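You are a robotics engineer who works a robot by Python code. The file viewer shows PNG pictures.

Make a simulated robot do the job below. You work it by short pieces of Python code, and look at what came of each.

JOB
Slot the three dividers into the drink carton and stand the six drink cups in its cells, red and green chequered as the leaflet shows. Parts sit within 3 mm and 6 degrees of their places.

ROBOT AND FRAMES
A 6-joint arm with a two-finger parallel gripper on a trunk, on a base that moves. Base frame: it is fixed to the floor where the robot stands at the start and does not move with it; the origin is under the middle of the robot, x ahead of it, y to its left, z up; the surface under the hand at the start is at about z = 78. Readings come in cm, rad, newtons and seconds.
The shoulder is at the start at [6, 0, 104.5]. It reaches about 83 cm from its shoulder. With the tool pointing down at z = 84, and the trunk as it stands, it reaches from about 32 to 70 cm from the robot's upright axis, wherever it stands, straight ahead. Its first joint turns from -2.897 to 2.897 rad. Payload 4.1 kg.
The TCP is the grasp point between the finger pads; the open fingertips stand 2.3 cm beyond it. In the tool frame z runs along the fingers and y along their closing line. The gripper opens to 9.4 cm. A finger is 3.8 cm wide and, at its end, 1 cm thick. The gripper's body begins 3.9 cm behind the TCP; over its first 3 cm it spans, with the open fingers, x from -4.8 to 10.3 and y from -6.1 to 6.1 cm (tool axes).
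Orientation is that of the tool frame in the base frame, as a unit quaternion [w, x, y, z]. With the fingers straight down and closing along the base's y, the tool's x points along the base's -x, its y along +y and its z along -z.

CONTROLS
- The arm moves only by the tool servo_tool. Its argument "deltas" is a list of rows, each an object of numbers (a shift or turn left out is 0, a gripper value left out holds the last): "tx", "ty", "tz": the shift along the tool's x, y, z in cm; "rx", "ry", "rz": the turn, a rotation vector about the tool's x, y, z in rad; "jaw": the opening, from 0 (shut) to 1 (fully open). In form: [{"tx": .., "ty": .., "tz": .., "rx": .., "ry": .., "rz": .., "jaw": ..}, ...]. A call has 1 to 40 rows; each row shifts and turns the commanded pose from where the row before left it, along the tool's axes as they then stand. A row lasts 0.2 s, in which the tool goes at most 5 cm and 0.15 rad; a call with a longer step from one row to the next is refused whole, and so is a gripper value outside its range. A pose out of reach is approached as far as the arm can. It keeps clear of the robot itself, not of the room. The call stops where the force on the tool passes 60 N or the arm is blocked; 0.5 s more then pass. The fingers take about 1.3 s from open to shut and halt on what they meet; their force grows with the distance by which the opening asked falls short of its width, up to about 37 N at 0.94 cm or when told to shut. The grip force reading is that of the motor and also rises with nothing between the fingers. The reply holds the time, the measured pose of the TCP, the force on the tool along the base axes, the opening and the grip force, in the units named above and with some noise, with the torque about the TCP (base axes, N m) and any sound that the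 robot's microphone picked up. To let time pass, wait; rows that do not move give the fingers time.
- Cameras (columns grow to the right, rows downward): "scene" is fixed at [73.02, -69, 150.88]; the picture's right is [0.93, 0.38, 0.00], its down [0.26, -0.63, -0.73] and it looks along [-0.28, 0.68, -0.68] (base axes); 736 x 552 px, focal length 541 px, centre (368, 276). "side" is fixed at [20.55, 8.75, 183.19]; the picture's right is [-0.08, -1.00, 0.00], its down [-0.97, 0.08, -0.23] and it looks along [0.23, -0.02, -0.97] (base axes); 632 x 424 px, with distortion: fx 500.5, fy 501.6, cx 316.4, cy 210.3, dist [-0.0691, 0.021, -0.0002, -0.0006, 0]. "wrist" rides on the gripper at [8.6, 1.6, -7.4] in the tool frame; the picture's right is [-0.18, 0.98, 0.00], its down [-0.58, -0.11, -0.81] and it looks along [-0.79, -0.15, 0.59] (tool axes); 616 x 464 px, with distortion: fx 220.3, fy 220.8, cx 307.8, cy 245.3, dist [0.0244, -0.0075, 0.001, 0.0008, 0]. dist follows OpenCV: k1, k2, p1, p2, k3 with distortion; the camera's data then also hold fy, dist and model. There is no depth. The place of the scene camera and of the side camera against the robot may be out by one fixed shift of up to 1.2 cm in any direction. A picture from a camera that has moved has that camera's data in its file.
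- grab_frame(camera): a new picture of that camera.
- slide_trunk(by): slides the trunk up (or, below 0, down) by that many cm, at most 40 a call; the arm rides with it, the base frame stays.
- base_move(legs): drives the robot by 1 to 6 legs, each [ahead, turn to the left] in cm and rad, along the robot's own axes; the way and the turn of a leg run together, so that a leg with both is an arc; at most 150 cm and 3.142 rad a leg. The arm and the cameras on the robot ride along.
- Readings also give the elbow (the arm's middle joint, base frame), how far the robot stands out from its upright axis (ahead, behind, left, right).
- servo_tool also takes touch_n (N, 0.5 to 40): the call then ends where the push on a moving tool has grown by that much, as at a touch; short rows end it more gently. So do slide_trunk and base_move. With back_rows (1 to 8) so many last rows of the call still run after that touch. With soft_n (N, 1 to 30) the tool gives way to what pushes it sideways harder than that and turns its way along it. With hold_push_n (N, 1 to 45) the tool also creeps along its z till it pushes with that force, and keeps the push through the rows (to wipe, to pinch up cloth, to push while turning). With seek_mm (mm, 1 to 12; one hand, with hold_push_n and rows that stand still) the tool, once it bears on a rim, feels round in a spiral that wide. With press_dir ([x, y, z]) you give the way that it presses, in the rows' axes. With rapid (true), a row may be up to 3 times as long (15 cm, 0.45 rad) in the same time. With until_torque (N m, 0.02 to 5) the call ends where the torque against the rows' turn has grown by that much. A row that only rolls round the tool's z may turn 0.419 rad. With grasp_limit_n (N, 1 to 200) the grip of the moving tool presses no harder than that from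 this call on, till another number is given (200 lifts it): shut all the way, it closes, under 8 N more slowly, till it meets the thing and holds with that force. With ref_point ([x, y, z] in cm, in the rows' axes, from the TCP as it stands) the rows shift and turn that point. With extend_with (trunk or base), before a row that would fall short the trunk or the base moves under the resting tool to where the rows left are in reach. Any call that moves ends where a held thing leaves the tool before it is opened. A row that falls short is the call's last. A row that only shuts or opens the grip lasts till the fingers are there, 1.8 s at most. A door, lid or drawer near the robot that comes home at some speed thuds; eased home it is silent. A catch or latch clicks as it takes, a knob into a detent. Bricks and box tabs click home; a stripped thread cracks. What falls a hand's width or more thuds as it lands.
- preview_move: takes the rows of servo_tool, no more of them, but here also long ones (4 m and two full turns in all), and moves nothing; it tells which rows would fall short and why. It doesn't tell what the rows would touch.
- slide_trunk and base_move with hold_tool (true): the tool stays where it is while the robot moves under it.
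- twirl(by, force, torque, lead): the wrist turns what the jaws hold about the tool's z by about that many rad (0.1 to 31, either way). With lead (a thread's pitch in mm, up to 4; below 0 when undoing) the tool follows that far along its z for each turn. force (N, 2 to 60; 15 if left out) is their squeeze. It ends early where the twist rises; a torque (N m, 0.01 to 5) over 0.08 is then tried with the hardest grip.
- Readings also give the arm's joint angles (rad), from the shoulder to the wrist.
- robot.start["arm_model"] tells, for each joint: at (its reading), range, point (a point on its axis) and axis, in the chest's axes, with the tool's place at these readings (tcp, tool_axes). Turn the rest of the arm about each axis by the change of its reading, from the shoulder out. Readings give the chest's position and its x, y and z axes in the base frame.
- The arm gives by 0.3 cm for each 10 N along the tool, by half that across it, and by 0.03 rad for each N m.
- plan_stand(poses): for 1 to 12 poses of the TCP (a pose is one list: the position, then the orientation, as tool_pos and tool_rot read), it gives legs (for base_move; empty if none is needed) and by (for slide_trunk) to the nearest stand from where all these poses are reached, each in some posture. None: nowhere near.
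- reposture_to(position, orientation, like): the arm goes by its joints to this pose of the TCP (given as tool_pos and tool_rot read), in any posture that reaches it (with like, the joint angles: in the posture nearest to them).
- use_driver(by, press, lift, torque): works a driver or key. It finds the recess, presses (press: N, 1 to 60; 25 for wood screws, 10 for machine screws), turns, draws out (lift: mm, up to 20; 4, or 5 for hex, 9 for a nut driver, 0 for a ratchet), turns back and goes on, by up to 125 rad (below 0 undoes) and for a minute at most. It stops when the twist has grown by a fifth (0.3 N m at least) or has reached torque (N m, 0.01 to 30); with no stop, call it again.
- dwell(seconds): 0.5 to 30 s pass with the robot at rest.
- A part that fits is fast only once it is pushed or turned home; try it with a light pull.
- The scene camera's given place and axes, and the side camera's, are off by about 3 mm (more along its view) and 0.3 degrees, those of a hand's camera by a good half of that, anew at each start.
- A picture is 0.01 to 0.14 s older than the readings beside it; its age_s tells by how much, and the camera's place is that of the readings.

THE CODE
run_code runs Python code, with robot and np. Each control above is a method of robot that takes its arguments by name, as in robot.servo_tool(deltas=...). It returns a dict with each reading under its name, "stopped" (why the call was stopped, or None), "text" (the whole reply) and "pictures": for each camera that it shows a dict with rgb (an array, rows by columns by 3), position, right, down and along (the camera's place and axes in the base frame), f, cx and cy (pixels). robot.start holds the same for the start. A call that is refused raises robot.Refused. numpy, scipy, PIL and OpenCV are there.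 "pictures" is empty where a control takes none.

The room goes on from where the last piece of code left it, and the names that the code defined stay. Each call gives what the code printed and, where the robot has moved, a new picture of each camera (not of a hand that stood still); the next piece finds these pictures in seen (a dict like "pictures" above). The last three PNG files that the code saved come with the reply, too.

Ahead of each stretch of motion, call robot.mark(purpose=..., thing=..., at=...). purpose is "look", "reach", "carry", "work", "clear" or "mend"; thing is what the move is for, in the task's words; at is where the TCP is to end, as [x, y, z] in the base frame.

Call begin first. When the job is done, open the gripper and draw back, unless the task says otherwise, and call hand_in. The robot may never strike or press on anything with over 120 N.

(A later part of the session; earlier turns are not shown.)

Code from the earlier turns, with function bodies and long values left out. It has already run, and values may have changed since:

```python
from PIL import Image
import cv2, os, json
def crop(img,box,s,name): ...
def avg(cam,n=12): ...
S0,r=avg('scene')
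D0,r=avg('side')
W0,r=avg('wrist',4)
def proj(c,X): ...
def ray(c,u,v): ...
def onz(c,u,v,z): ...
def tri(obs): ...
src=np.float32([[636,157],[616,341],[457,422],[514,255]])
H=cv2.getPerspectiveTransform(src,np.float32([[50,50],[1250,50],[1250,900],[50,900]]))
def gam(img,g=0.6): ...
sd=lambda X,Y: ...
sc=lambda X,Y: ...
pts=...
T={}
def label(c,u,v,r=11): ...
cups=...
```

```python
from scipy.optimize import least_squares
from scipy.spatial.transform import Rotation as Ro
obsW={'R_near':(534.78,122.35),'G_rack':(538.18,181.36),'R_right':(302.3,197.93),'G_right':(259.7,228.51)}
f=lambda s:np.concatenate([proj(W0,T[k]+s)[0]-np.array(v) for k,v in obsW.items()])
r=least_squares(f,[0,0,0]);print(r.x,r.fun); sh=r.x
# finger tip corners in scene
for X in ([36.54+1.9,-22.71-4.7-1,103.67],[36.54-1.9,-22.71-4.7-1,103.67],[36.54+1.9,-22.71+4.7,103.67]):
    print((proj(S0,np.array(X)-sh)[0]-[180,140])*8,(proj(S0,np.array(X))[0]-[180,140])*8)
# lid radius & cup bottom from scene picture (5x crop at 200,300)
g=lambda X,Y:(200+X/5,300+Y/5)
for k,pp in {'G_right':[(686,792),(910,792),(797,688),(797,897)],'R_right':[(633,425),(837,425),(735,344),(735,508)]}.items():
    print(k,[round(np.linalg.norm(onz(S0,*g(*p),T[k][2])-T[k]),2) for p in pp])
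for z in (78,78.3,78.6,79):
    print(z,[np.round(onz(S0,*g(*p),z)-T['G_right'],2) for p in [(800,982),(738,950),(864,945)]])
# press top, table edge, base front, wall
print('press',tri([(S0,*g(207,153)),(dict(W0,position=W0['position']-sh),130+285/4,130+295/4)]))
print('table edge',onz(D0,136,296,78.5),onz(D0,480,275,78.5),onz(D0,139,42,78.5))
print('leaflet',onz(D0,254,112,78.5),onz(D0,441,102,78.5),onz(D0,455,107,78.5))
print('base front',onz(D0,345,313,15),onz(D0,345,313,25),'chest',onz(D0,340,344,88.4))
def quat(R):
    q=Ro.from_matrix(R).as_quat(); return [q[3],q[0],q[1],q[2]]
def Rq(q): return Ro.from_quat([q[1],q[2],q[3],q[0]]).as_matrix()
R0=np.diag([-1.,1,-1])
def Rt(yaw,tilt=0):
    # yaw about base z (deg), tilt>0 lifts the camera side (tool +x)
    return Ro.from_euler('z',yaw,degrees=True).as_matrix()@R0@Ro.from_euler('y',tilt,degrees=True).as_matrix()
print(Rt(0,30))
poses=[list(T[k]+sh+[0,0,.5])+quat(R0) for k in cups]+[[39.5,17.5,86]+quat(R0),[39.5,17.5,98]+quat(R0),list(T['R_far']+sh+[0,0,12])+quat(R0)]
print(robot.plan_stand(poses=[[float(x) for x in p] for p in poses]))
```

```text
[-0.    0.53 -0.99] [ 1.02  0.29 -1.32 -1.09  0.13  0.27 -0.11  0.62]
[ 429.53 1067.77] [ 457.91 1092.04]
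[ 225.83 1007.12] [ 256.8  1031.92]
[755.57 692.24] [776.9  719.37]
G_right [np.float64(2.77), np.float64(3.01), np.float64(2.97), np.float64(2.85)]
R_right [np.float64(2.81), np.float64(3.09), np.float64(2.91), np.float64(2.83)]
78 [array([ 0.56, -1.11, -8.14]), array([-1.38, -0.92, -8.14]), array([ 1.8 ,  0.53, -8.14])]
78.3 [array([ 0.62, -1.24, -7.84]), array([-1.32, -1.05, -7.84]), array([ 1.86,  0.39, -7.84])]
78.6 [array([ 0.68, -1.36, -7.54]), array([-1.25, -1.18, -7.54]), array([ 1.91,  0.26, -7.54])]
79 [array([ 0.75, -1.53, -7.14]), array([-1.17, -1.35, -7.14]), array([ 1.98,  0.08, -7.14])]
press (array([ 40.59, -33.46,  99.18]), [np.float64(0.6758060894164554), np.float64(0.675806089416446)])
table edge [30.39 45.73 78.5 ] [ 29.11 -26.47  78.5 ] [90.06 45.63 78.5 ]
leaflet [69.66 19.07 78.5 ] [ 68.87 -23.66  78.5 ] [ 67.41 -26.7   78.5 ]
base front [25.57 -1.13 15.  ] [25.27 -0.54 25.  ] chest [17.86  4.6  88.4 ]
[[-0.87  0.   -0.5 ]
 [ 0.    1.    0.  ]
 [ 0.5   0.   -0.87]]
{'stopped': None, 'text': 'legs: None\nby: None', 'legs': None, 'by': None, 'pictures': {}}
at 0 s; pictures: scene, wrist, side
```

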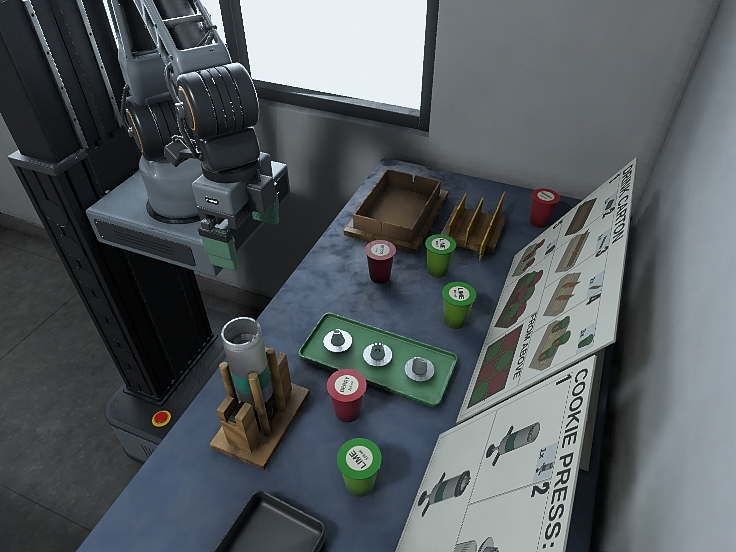

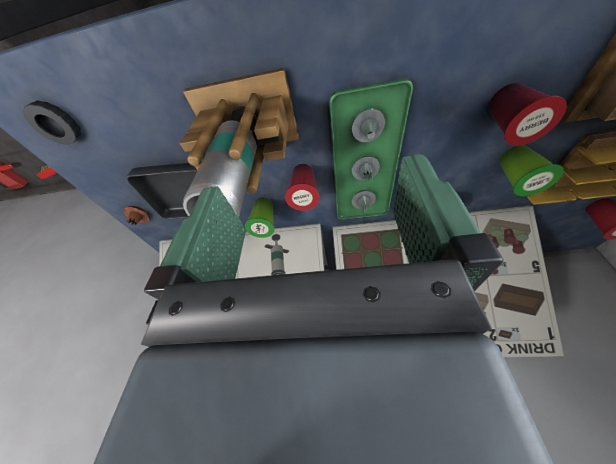

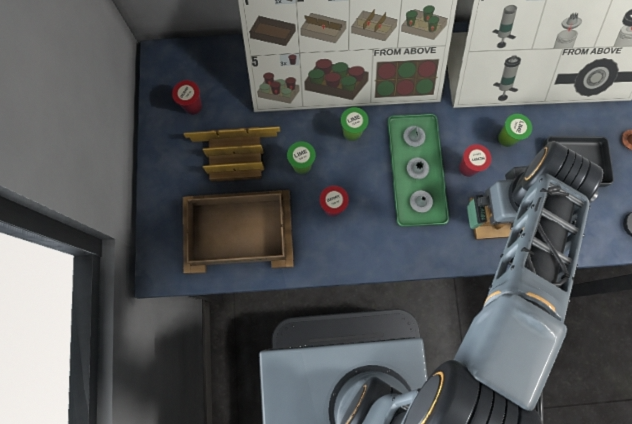

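```python
am=robot.start['arm_model']
AT=np.array(am['at']);PT=np.array(am['point']);AX=np.array(am['axis']);RG=np.array(am['range'])
def fk(q,chest=np.array([0,0,104.5]),hd=0,links=False):
    R=np.eye(3);t=np.zeros(3);L=[]
    for i in range(7):
        L.append(R@PT[i]+t)
        if i==2: continue
        Ri=Ro.from_rotvec(AX[i]/np.linalg.norm(AX[i])*(q[i]-AT[i])).as_matrix()
        t=R@(PT[i]-Ri@PT[i])+t; R=R@Ri
    Rh=Ro.from_euler('z',hd).as_matrix()
    p=Rh@(R@np.array(am['tcp'])+t)+chest; RR=Rh@R@np.array(am['tool_axes']).T
    if links: return p,RR,[Rh@l+chest for l in L]
    return p,RR
idx=[0,1,3,4,5,6]
def ik(p,R,q0=AT,chest=np.array([0,0,104.5]),hd=0):
    def f(x):
        q=np.zeros(7);q[idx]=x;pp,RR=fk(q,chest,hd)
        return np.r_[pp-p,20*Ro.from_matrix(RR.T@R).as_rotvec()]
    r=least_squares(f,np.clip(np.array(q0)[idx],RG[idx,0]+1e-3,RG[idx,1]-1e-3),bounds=(RG[idx,0],RG[idx,1]))
    q=np.zeros(7);q[idx]=r.x;return q,np.linalg.norm(r.fun)
print(np.linalg.norm(PT[3]-PT[1]),np.linalg.norm(PT[5]-PT[3]))
for k in cups:
    p=T[k]+sh+[0,0,.5]
    print(k,p,ik(p,R0),robot.plan_stand(poses=[[float(x) for x in list(p)+quat(R0)]])['text'].replace('\n',' '))
for p in ([63.3,24,83],[63.3,24,92],[39,17.5,86],[39,17.5,96]):
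    print(p,ik(np.array(p),Rt(90)),ik(np.array(p),Rt(-90)))
for bx in (0,4,6,8,10,12):
    ch=np.array([bx,0,104.5])
    print(bx,'Rfar',[round(ik(T['R_far']+sh+[0,0,dz],R0,chest=ch)[1],2) for dz in (0.5,10)],'near',[round(ik(np.array([39,18,z]),R0,chest=ch)[1],2) for z in (83,86,96)],'Rnear',round(ik(T['R_near']+sh,R0,chest=ch)[1],2))
```

```text
31.42139716817188 33.883971136807446
R_far [71.98 33.28 85.26] (array([-0.47,  1.48,  0.  ,  0.22,  0.  ,  1.22,  0.47]), np.float64(6.47462702393943)) legs: [[0.0, 0.321], [23.72, 0.0], [0.0, -0.321]] by: 10.0
G_rack [55.99  9.64 85.32] (array([-0.19,  0.78,  0.  ,  1.58,  0.  ,  0.79,  0.19]), np.float64(1.3745165971661864e-14)) legs: [] by: 0.0
G_leaf [62.73 -2.05 85.43] (array([ 0.04,  0.94,  0.  ,  1.26,  0.  ,  0.94, -0.04]), np.float64(1.5202861009775696e-10)) legs: [[7.5, 0.0]] by: 0.0
R_near [45.99  3.8  85.67] (array([-0.09,  0.53,  0.  ,  2.04,  0.  ,  0.57,  0.09]), np.float64(6.601821482745585e-14)) legs: [] by: 0.0
R_right [ 52.54 -26.58  85.55] (array([ 0.52,  0.84,  0.  ,  1.44,  0.  ,  0.86, -0.52]), np.float64(3.2596964235953956e-14)) legs: [[7.5, 0.0]] by: 0.0
G_right [ 58.7  -36.46  85.65] (array([ 0.61,  1.27,  0.  ,  0.61,  0.  ,  1.26, -0.61]), np.float64(2.081843088319326e-14)) legs: [[0.0, -1.107], [16.77, 0.0], [0.0, 1.107]] by: 0.0
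[63.3, 24, 83] (array([-0.4 ,  1.2 ,  0.  ,  0.84,  0.  ,  1.11, -1.17]), np.float64(2.6422290877496143e-12)) (array([-0.4 ,  1.2 ,  0.  ,  0.84,  0.  ,  1.11,  1.97]), np.float64(5.763766409389154e-13))
[63.3, 24, 92] (array([-0.4 ,  1.06,  0.  ,  0.83,  0.  ,  1.26, -1.17]), np.float64(2.0395424627162635e-12)) (array([-0.4 ,  1.06,  0.  ,  0.83,  0.  ,  1.26,  1.97]), np.float64(4.0090062631252e-12))
[39, 17.5, 86] (array([-0.49,  0.46,  0.  ,  2.15,  0.  ,  0.53, -1.08]), np.float64(1.8121281232829014e-14)) (array([-0.49,  0.46,  0.  ,  2.15,  0.  ,  0.53,  2.06]), np.float64(7.21880103420605e-11))
[39, 17.5, 96] (array([-0.49,  0.22,  0.  ,  2.11,  0.  ,  0.81, -1.08]), np.float64(5.138745294256341e-12)) (array([-0.49,  0.22,  0.  ,  2.11,  0.  ,  0.81,  2.06]), np.float64(1.3012555234612473e-11))
0 Rfar [np.float64(6.47), np.float64(6.76)] near [np.float64(0.0), np.float64(0.0), np.float64(0.0)] Rnear 0.0
4 Rfar [np.float64(3.8), np.float64(4.11)] near [np.float64(0.0), np.float64(0.0), np.float64(0.0)] Rnear 0.0
6 Rfar [np.float64(2.48), np.float64(2.81)] near [np.float64(0.0), np.float64(0.0), np.float64(0.0)] Rnear 0.0
8 Rfar [np.float64(1.17), np.float64(1.51)] near [np.float64(0.0), np.float64(0.0), np.float64(0.0)] Rnear 0.0
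10 Rfar [np.float64(0.0), np.float64(0.23)] near [np.float64(0.0), np.float64(0.0), np.float64(0.0)] Rnear 0.0
12 Rfar [np.float64(0.0), np.float64(0.0)] near [np.float64(0.0), np.float64(0.0), np.float64(0.0)] Rnear 0.0
at 0 s; pictures: scene, wrist, side
```

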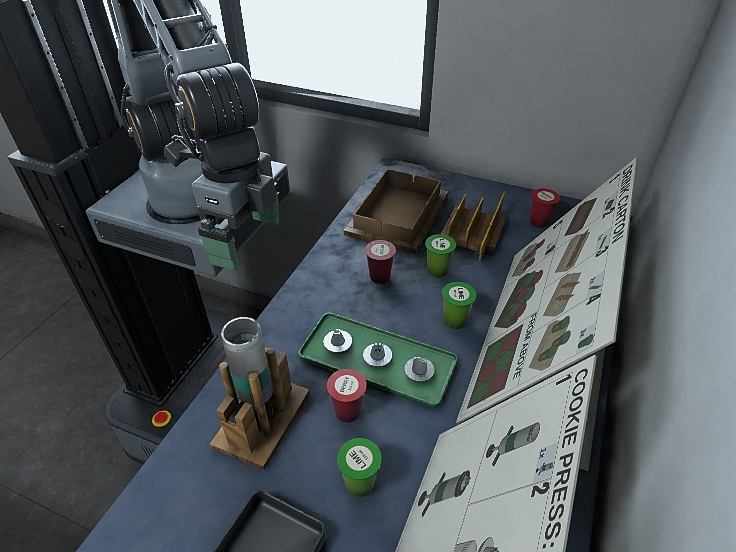

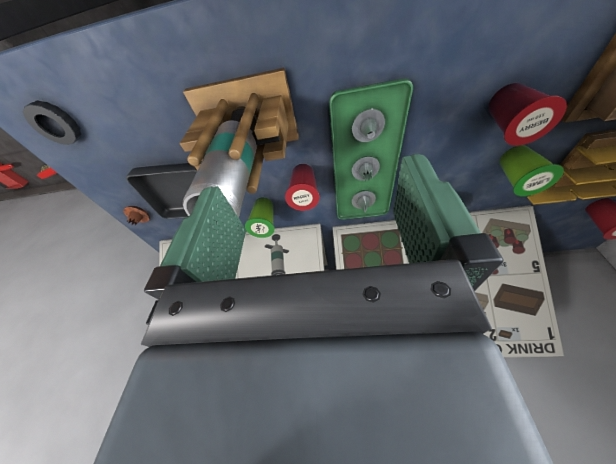

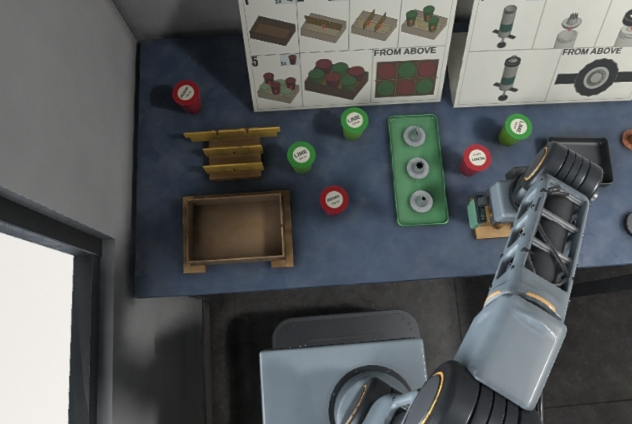

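```python
crop(gam(D0['rgb'],0.45),(100,240,632,424),3,'a.png')
crop(gam(S0['rgb'],0.5),(0,140,330,552),3,'b.png')
for uv in [(345,297),(345,305),(205,300),(205,400),(500,290),(600,285)]:
    print(uv,onz(D0,*uv,1))
for uv in [(87,210),(205,252),(289,166)]: print(onz(S0,*uv,89.4))
```

```text
(345, 297) [31.63 -2.46  1.  ]
(345, 305) [28.8 -2.2  1. ]
(205, 300) [34.43 47.97  1.  ]
(205, 400) [ 0.03 49.13  1.  ]
(500, 290) [ 29.42 -59.11   1.  ]
(600, 285) [ 27.91 -97.02   1.  ]
[ -8.86 -10.92  89.4 ]
[ 19.35 -12.86  89.4 ]
[19.52 17.76 89.4 ]
at 0 s; pictures: a.png, b.png
```

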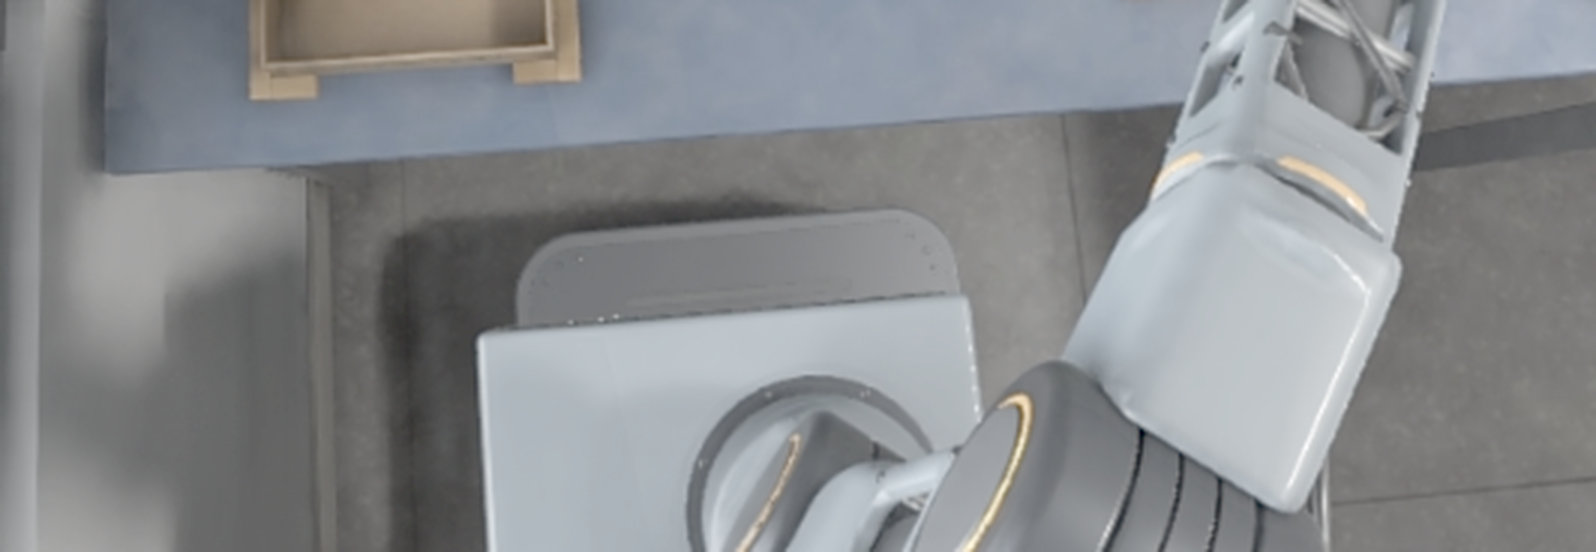

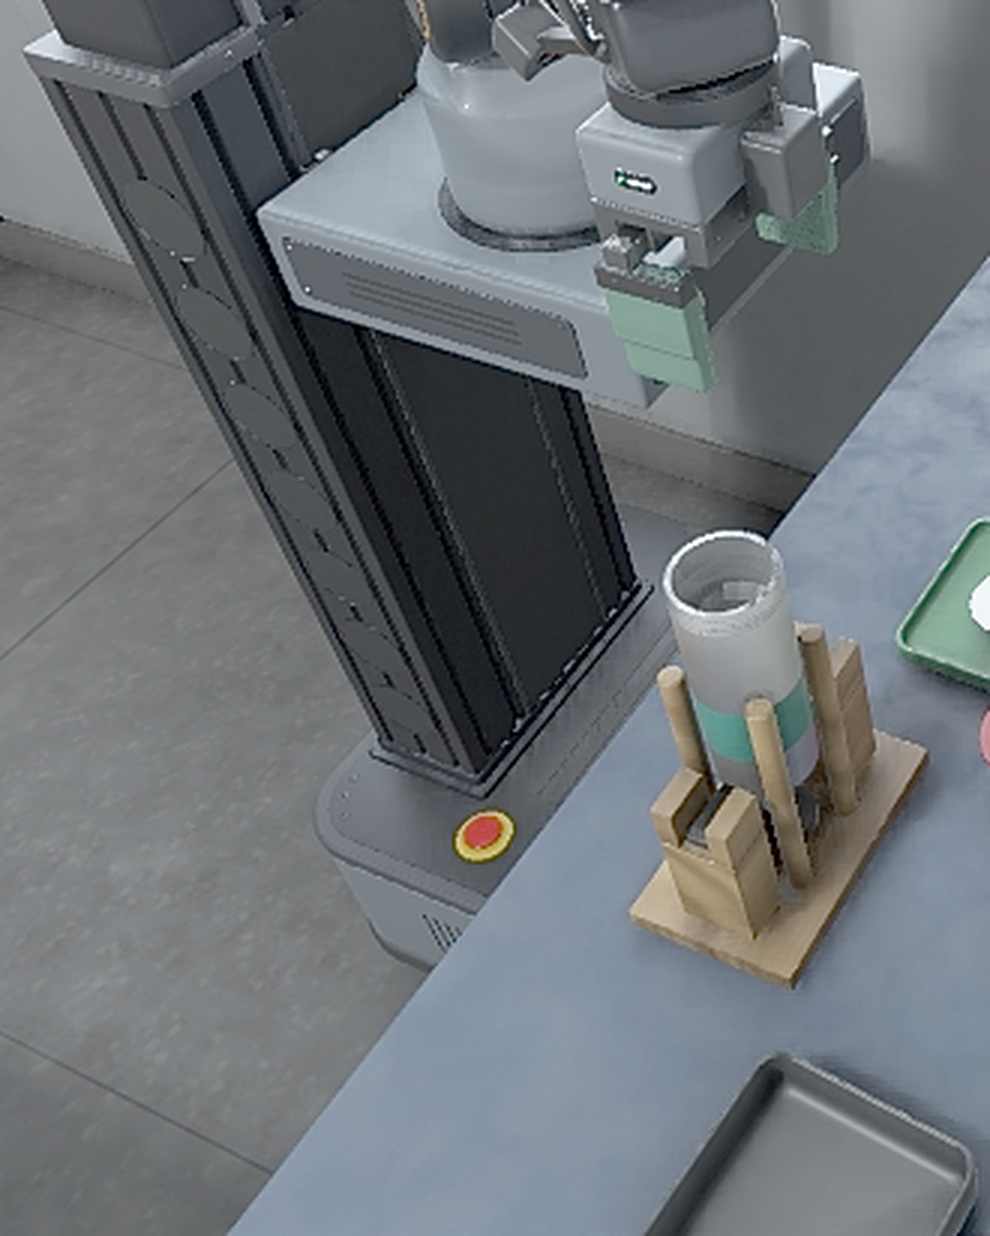

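```python
from scipy.spatial.transform import Slerp
ST={'r':robot.start}
def cur():
    r=ST['r']; return np.array(r['tool_pos'],float),Rq(r['tool_rot'])
def note(r,short=True):
    ST['r']=r
    p,R=cur()
    yaw=np.degrees(np.arctan2(-R[0,1],R[1,1])); tilt=np.degrees(np.arcsin(R[2,0])); roll=np.degrees(np.arcsin(R[2,1]))
    print('t',r['time_s'],'pos',r['tool_pos'],'yaw %.2f tilt %.2f roll %.2f'%(yaw,tilt,roll),'F',r['force'],'Tq',r['wrist_torque'],'gap',r['finger_gap'],'ff',r['finger_force'],'q',r['joint angles'],'chest',r['chest position'],'stopped',r['stopped'])
    extra=[l for l in r['text'].split('\n') if l.split(':')[0] not in ('time_s','tool_pos','tool_rot','force','wrist_torque','finger_gap','finger_force','joint angles','elbow','trunk travel left (down, up)','robot x, y, heading','stands out','chest position','chest axes')]
    if extra: print('   ',extra)
    return r
def plan(wps,v=3.5,w=0.11,jaw=None,blend=4.0,ease=3,start=None,jaw_at=0):
    """wps: list of (pos,R). returns rows & poses along a corner-rounded path"""
    p0,R0_=start if start else cur()
    Ps=[p0]+[np.array(p,float) for p,_ in wps]; Rs=[R0_]+[R for _,R in wps]
    # dense polyline with rounded corners
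    cost=[max(np.linalg.norm(Ps[i+1]-Ps[i])/v,Ro.from_matrix(Rs[i].T@Rs[i+1]).magnitude()/w,1e-3) for i in range(len(wps))]
    U=np.r_[0,np.cumsum(cost)]
    sl=Slerp(U,Ro.from_matrix(np.array(Rs)))
    lin=lambda u:np.array([np.interp(u,U,[p[k] for p in Ps]) for k in range(3)])
    bl=blend if hasattr(blend,'__len__') else [blend]*len(wps)
    def pos(u):
        for i in range(1,len(Ps)-1):
            b=min(bl[i-1]/v,cost[i-1]/2,cost[i]/2)
            if b>0 and abs(u-U[i])<b:
                s=(u-U[i]+b)/(2*b); return (1-s)**2*lin(U[i]-b)+2*s*(1-s)*Ps[i]+s*s*lin(U[i]+b)
        return lin(u)
    tot=U[-1]; n=1
    while True:
        wt=np.array([min(1,(i+0.6)/ease,(n-i-0.4)/ease) for i in range(n)]) if ease else np.ones(n)
        if wt.sum()>=tot-1e-9: break
        n+=1
    us=np.cumsum(wt)/wt.sum()*tot
    rows=[];pp,RR=p0,R0_;poses=[]
    for i,u in enumerate(us):
        u=min(u,tot);p=pos(u);R=sl(u).as_matrix()
        t=RR.T@(p-pp);rv=Ro.from_matrix(RR.T@R).as_rotvec()
        row=dict(zip(('tx','ty','tz','rx','ry','rz'),[float(round(x,5)) for x in np.r_[t,rv]]))
        if jaw is not None and i>=min(jaw_at,n-1): row['jaw']=float(jaw)
        rows.append(row);poses.append((p,R));pp,RR=p,R
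    return rows,poses
def go(wps,v=3.5,w=0.11,jaw=None,blend=4.0,ease=3,jaw_at=0,**kw):
    rows,_=plan(wps,v,w,jaw,blend,ease,jaw_at=jaw_at)
    assert len(rows)<=40,len(rows)
    return note(robot.servo_tool(deltas=rows,**kw))
def prev(wps,**kw):
    rows,_=plan(wps,**kw); r=robot.preview_move(deltas=rows); print(len(rows),r['text'])
def snap(n=4):
    fr=[];cs=[]
    for i in range(n):
        p=robot.grab_frame(camera='wrist')['pictures']['wrist'];fr.append(p['rgb'].astype(np.float32));cs.append(p)
    q=dict(p);q['fl']=np.mean(fr,0);q['rgb']=np.clip(q['fl'],0,255).astype(np.uint8)
    for k in('position','right','down','along'): q[k]=np.mean([c[k] for c in cs],0)
    q['tool']=cur();q['spread']=np.std([c['position'] for c in cs],0)
    return q
W0['tool']=cur()
robot.mark(purpose='reach',thing='long divider',at=[43.5,-22.7,106])
r=note(robot.base_move(legs=[[7,0]]));print(r['text'])
W1=snap();print(W1['position'],W1['spread'])
prev([([50,12,99],Rt(80))])
```

```text
t 1.2 pos [43.72, -22.58, 105.94] yaw 0.11 tilt -0.00 roll 0.11 F [0.8, 1.0, 0.2] Tq [-0.02, 0.01, -0.02] gap 9.43 ff 0.1 q [0.639, 0.084, 0.0, 1.946, 0.0, 1.114, -0.639] chest [7.07, -0.07, 104.51] stopped None
time_s: 1.2
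tool_pos: [43.72, -22.58, 105.94]
tool_rot: [0.0, -0.001, 1.0, 0.001]
force: [0.8, 1.0, 0.2]
wrist_torque: [-0.02, 0.01, -0.02]
finger_gap: 9.43
finger_force: 0.1
joint angles: [0.639, 0.084, 0.0, 1.946, 0.0, 1.114, -0.639]
elbow: [18.27, -3.7, 135.38]
trunk travel left (down, up): [-47.5, 11.5]
robot x, y, heading: [7.07, -0.25, -0.002]
stands out: [41.9, 25.5, 27.4, 28.8]
chest position: [7.07, -0.07, 104.51]
chest axes: [[1.0, 0.0016, -0.0005], [-0.0016, 1.0, 0.0], [0.0005, 0.0, 1.0]]
[ 34.98 -20.89 113.42] [0. 0. 0.]
16 every row is in reach
at 1 s; pictures: scene, wrist, side
```

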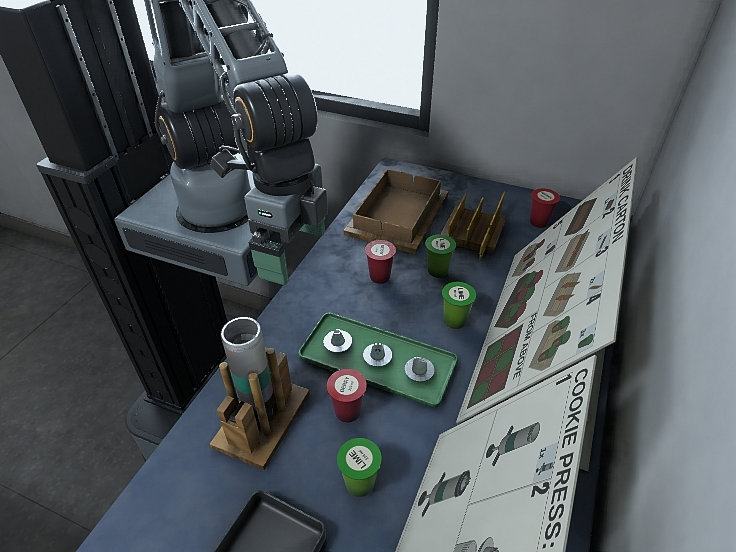

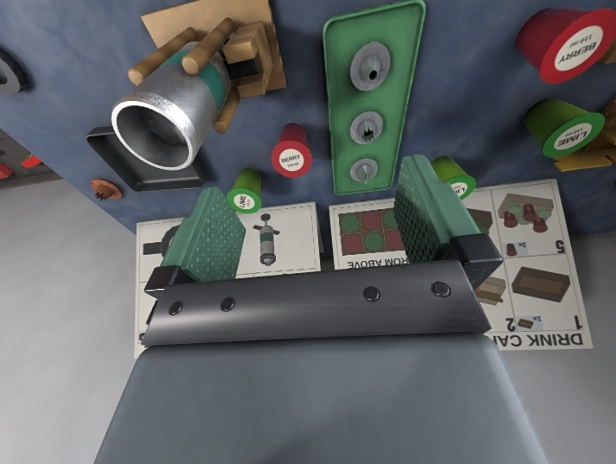

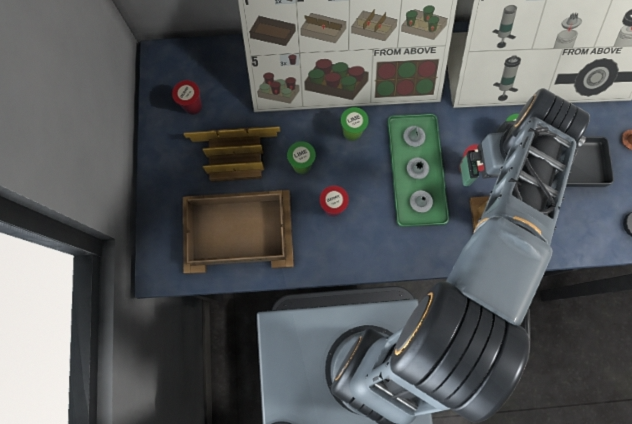

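```python
robot.mark(purpose='reach',thing='long divider',at=[63.3,24,83])
go([([50,15,97],Rt(85))])
W2=snap();print(W2['position'])
crop(gam(W2['rgb'],.7),(0,0,616,300),3,'a.png')
```

```text
t 5.1 pos [49.6, 14.97, 96.84] yaw 85.22 tilt 0.08 roll -0.08 F [-0.5, 0.5, 0.0] Tq [-0.02, 0.0, -0.02] gap 9.43 ff 0.0 q [-0.389, 0.26, 0.0, 2.018, -0.003, 0.864, -1.094] chest [7.21, 0.08, 104.48] stopped None
    ["joints allow a turn about the tool's z of: [4.014, -1.92]"]
[ 47.32   6.62 104.44]
at 5 s; pictures: scene, wrist, side, a.png
```

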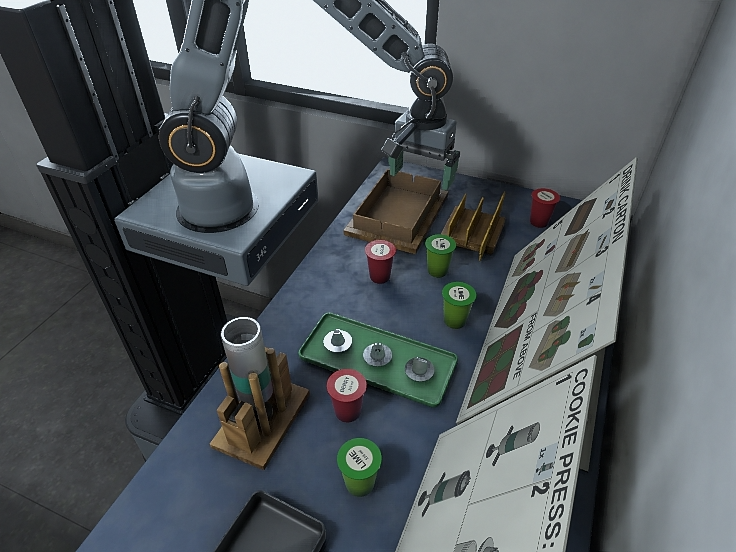

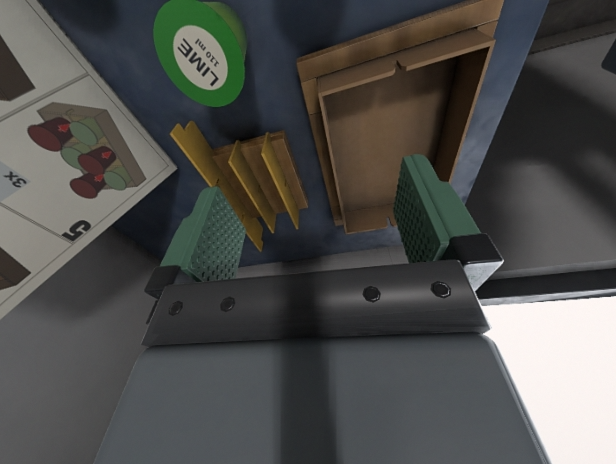

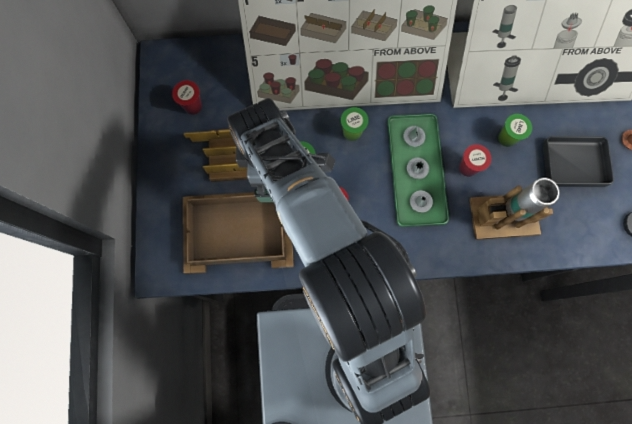

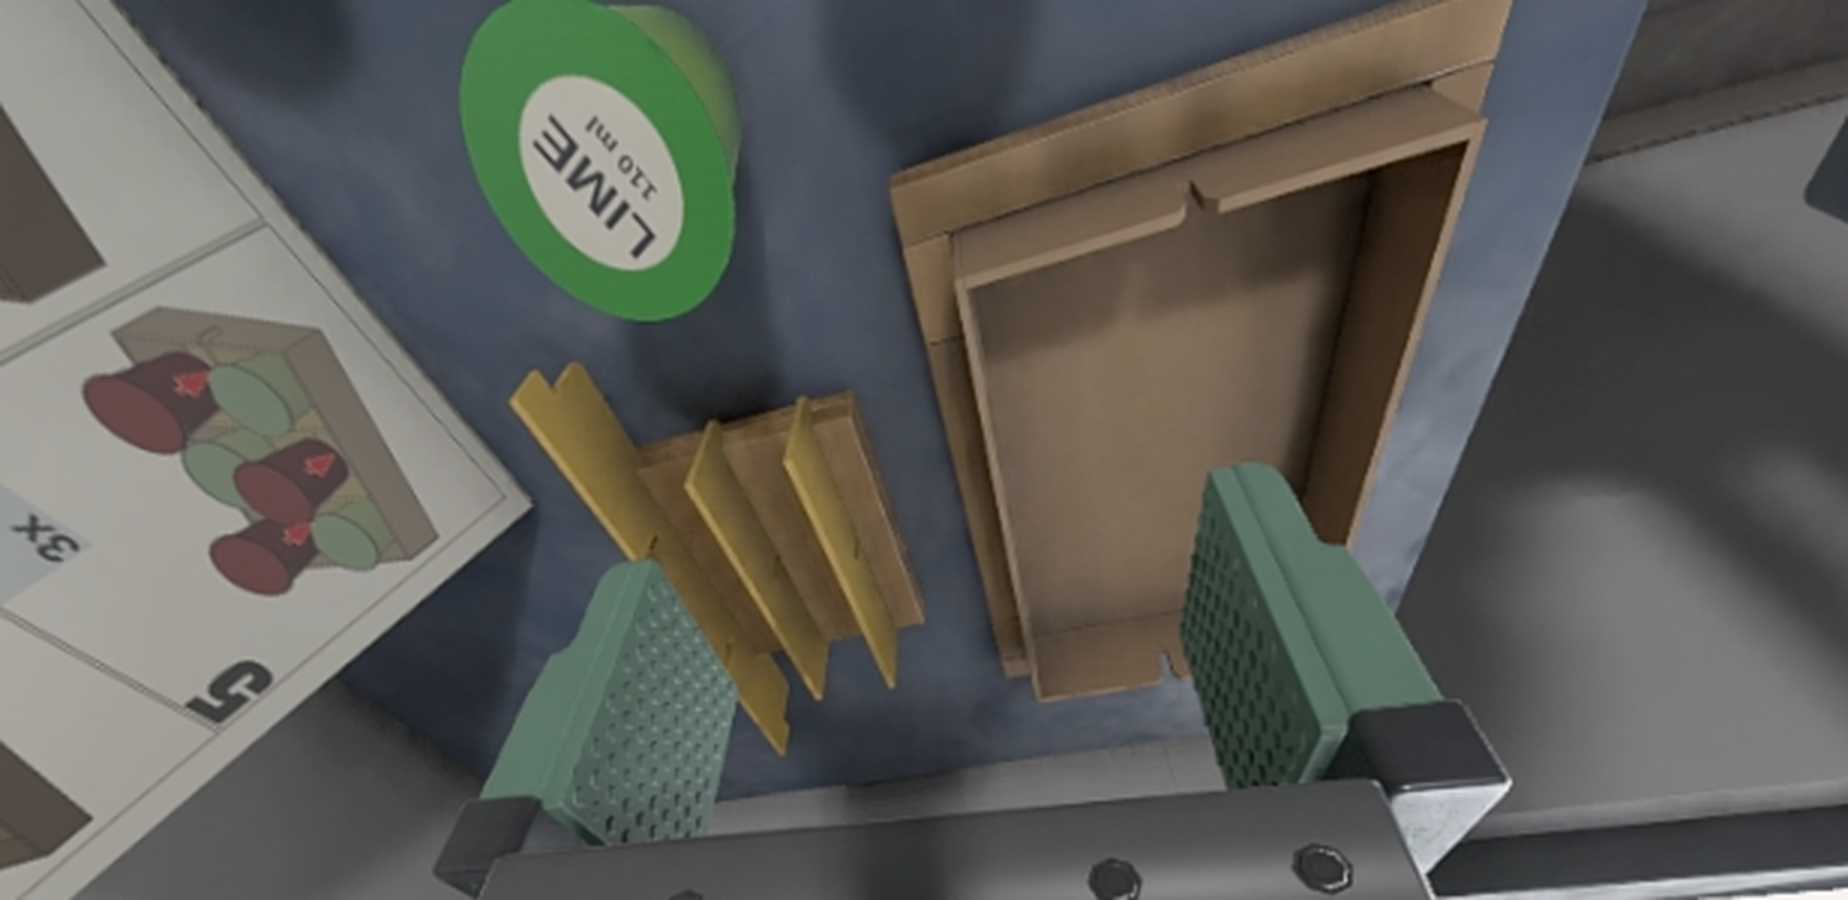

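```python
for W in (W0,W1,W2):
    p,R=W['tool']; print(R.T@(W['position']-p), np.round(R.T@np.c_[W['right'],W['down'],W['along']],4).T.tolist())
print(fk(np.array(ST['r']['joint angles']),chest=np.array(ST['r']['chest position']),hd=ST['r']['robot x, y, heading'][2])[0], ST['r']['robot x, y, heading'])
def zoom(c,box,s,name,g=.7,pts=None,lines=None):
    im=np.clip(255*(c['fl']/255.)**g,0,255).astype(np.uint8)
    im=Image.fromarray(im).crop(box); im=np.array(im.resize((im.width*s,im.height*s),Image.BICUBIC))
    def tp(uv): return (int(round(((uv[0]-box[0])*s-.5)*16)),int(round(((uv[1]-box[1])*s-.5)*16)))
    if pts is not None:
        for uv in proj(c,pts): cv2.circle(im,tp(uv),3*16,(255,0,255),1,cv2.LINE_AA,4)
    if lines is not None:
        for L in lines:
            L=np.array(L,float); Q=np.concatenate([np.linspace(L[i],L[i+1],8) for i in range(len(L)-1)]); uv=proj(c,Q)
            for a,b in zip(uv[:-1],uv[1:]): cv2.line(im,tp(a),tp(b),(0,255,255),1,cv2.LINE_AA,4)
    Image.fromarray(im).save(name)
zoom(W2,(290,0,510,110),8,'a.png')
zoom(W2,(160,110,320,260),8,'b.png')
zoom(W2,(325,185,425,245),12,'c.png')
```

```text
[ 8.65  1.64 -7.44] [[-0.1834, 0.983, 0.0013], [-0.5817, -0.1075, -0.8063], [-0.7925, -0.1487, 0.5914]]
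[ 8.74  1.72 -7.48] [[-0.1853, 0.9826, 0.0026], [-0.5813, -0.1074, -0.8065], [-0.7923, -0.151, 0.5911]]
[ 8.52  1.56 -7.59] [[-0.183, 0.9831, -0.0008], [-0.5814, -0.1089, -0.8063], [-0.7927, -0.1471, 0.5915]]
[49.79 14.93 96.89] [7.06, -0.25, -0.002]
at 5 s; pictures: a.png, b.png, c.png
```

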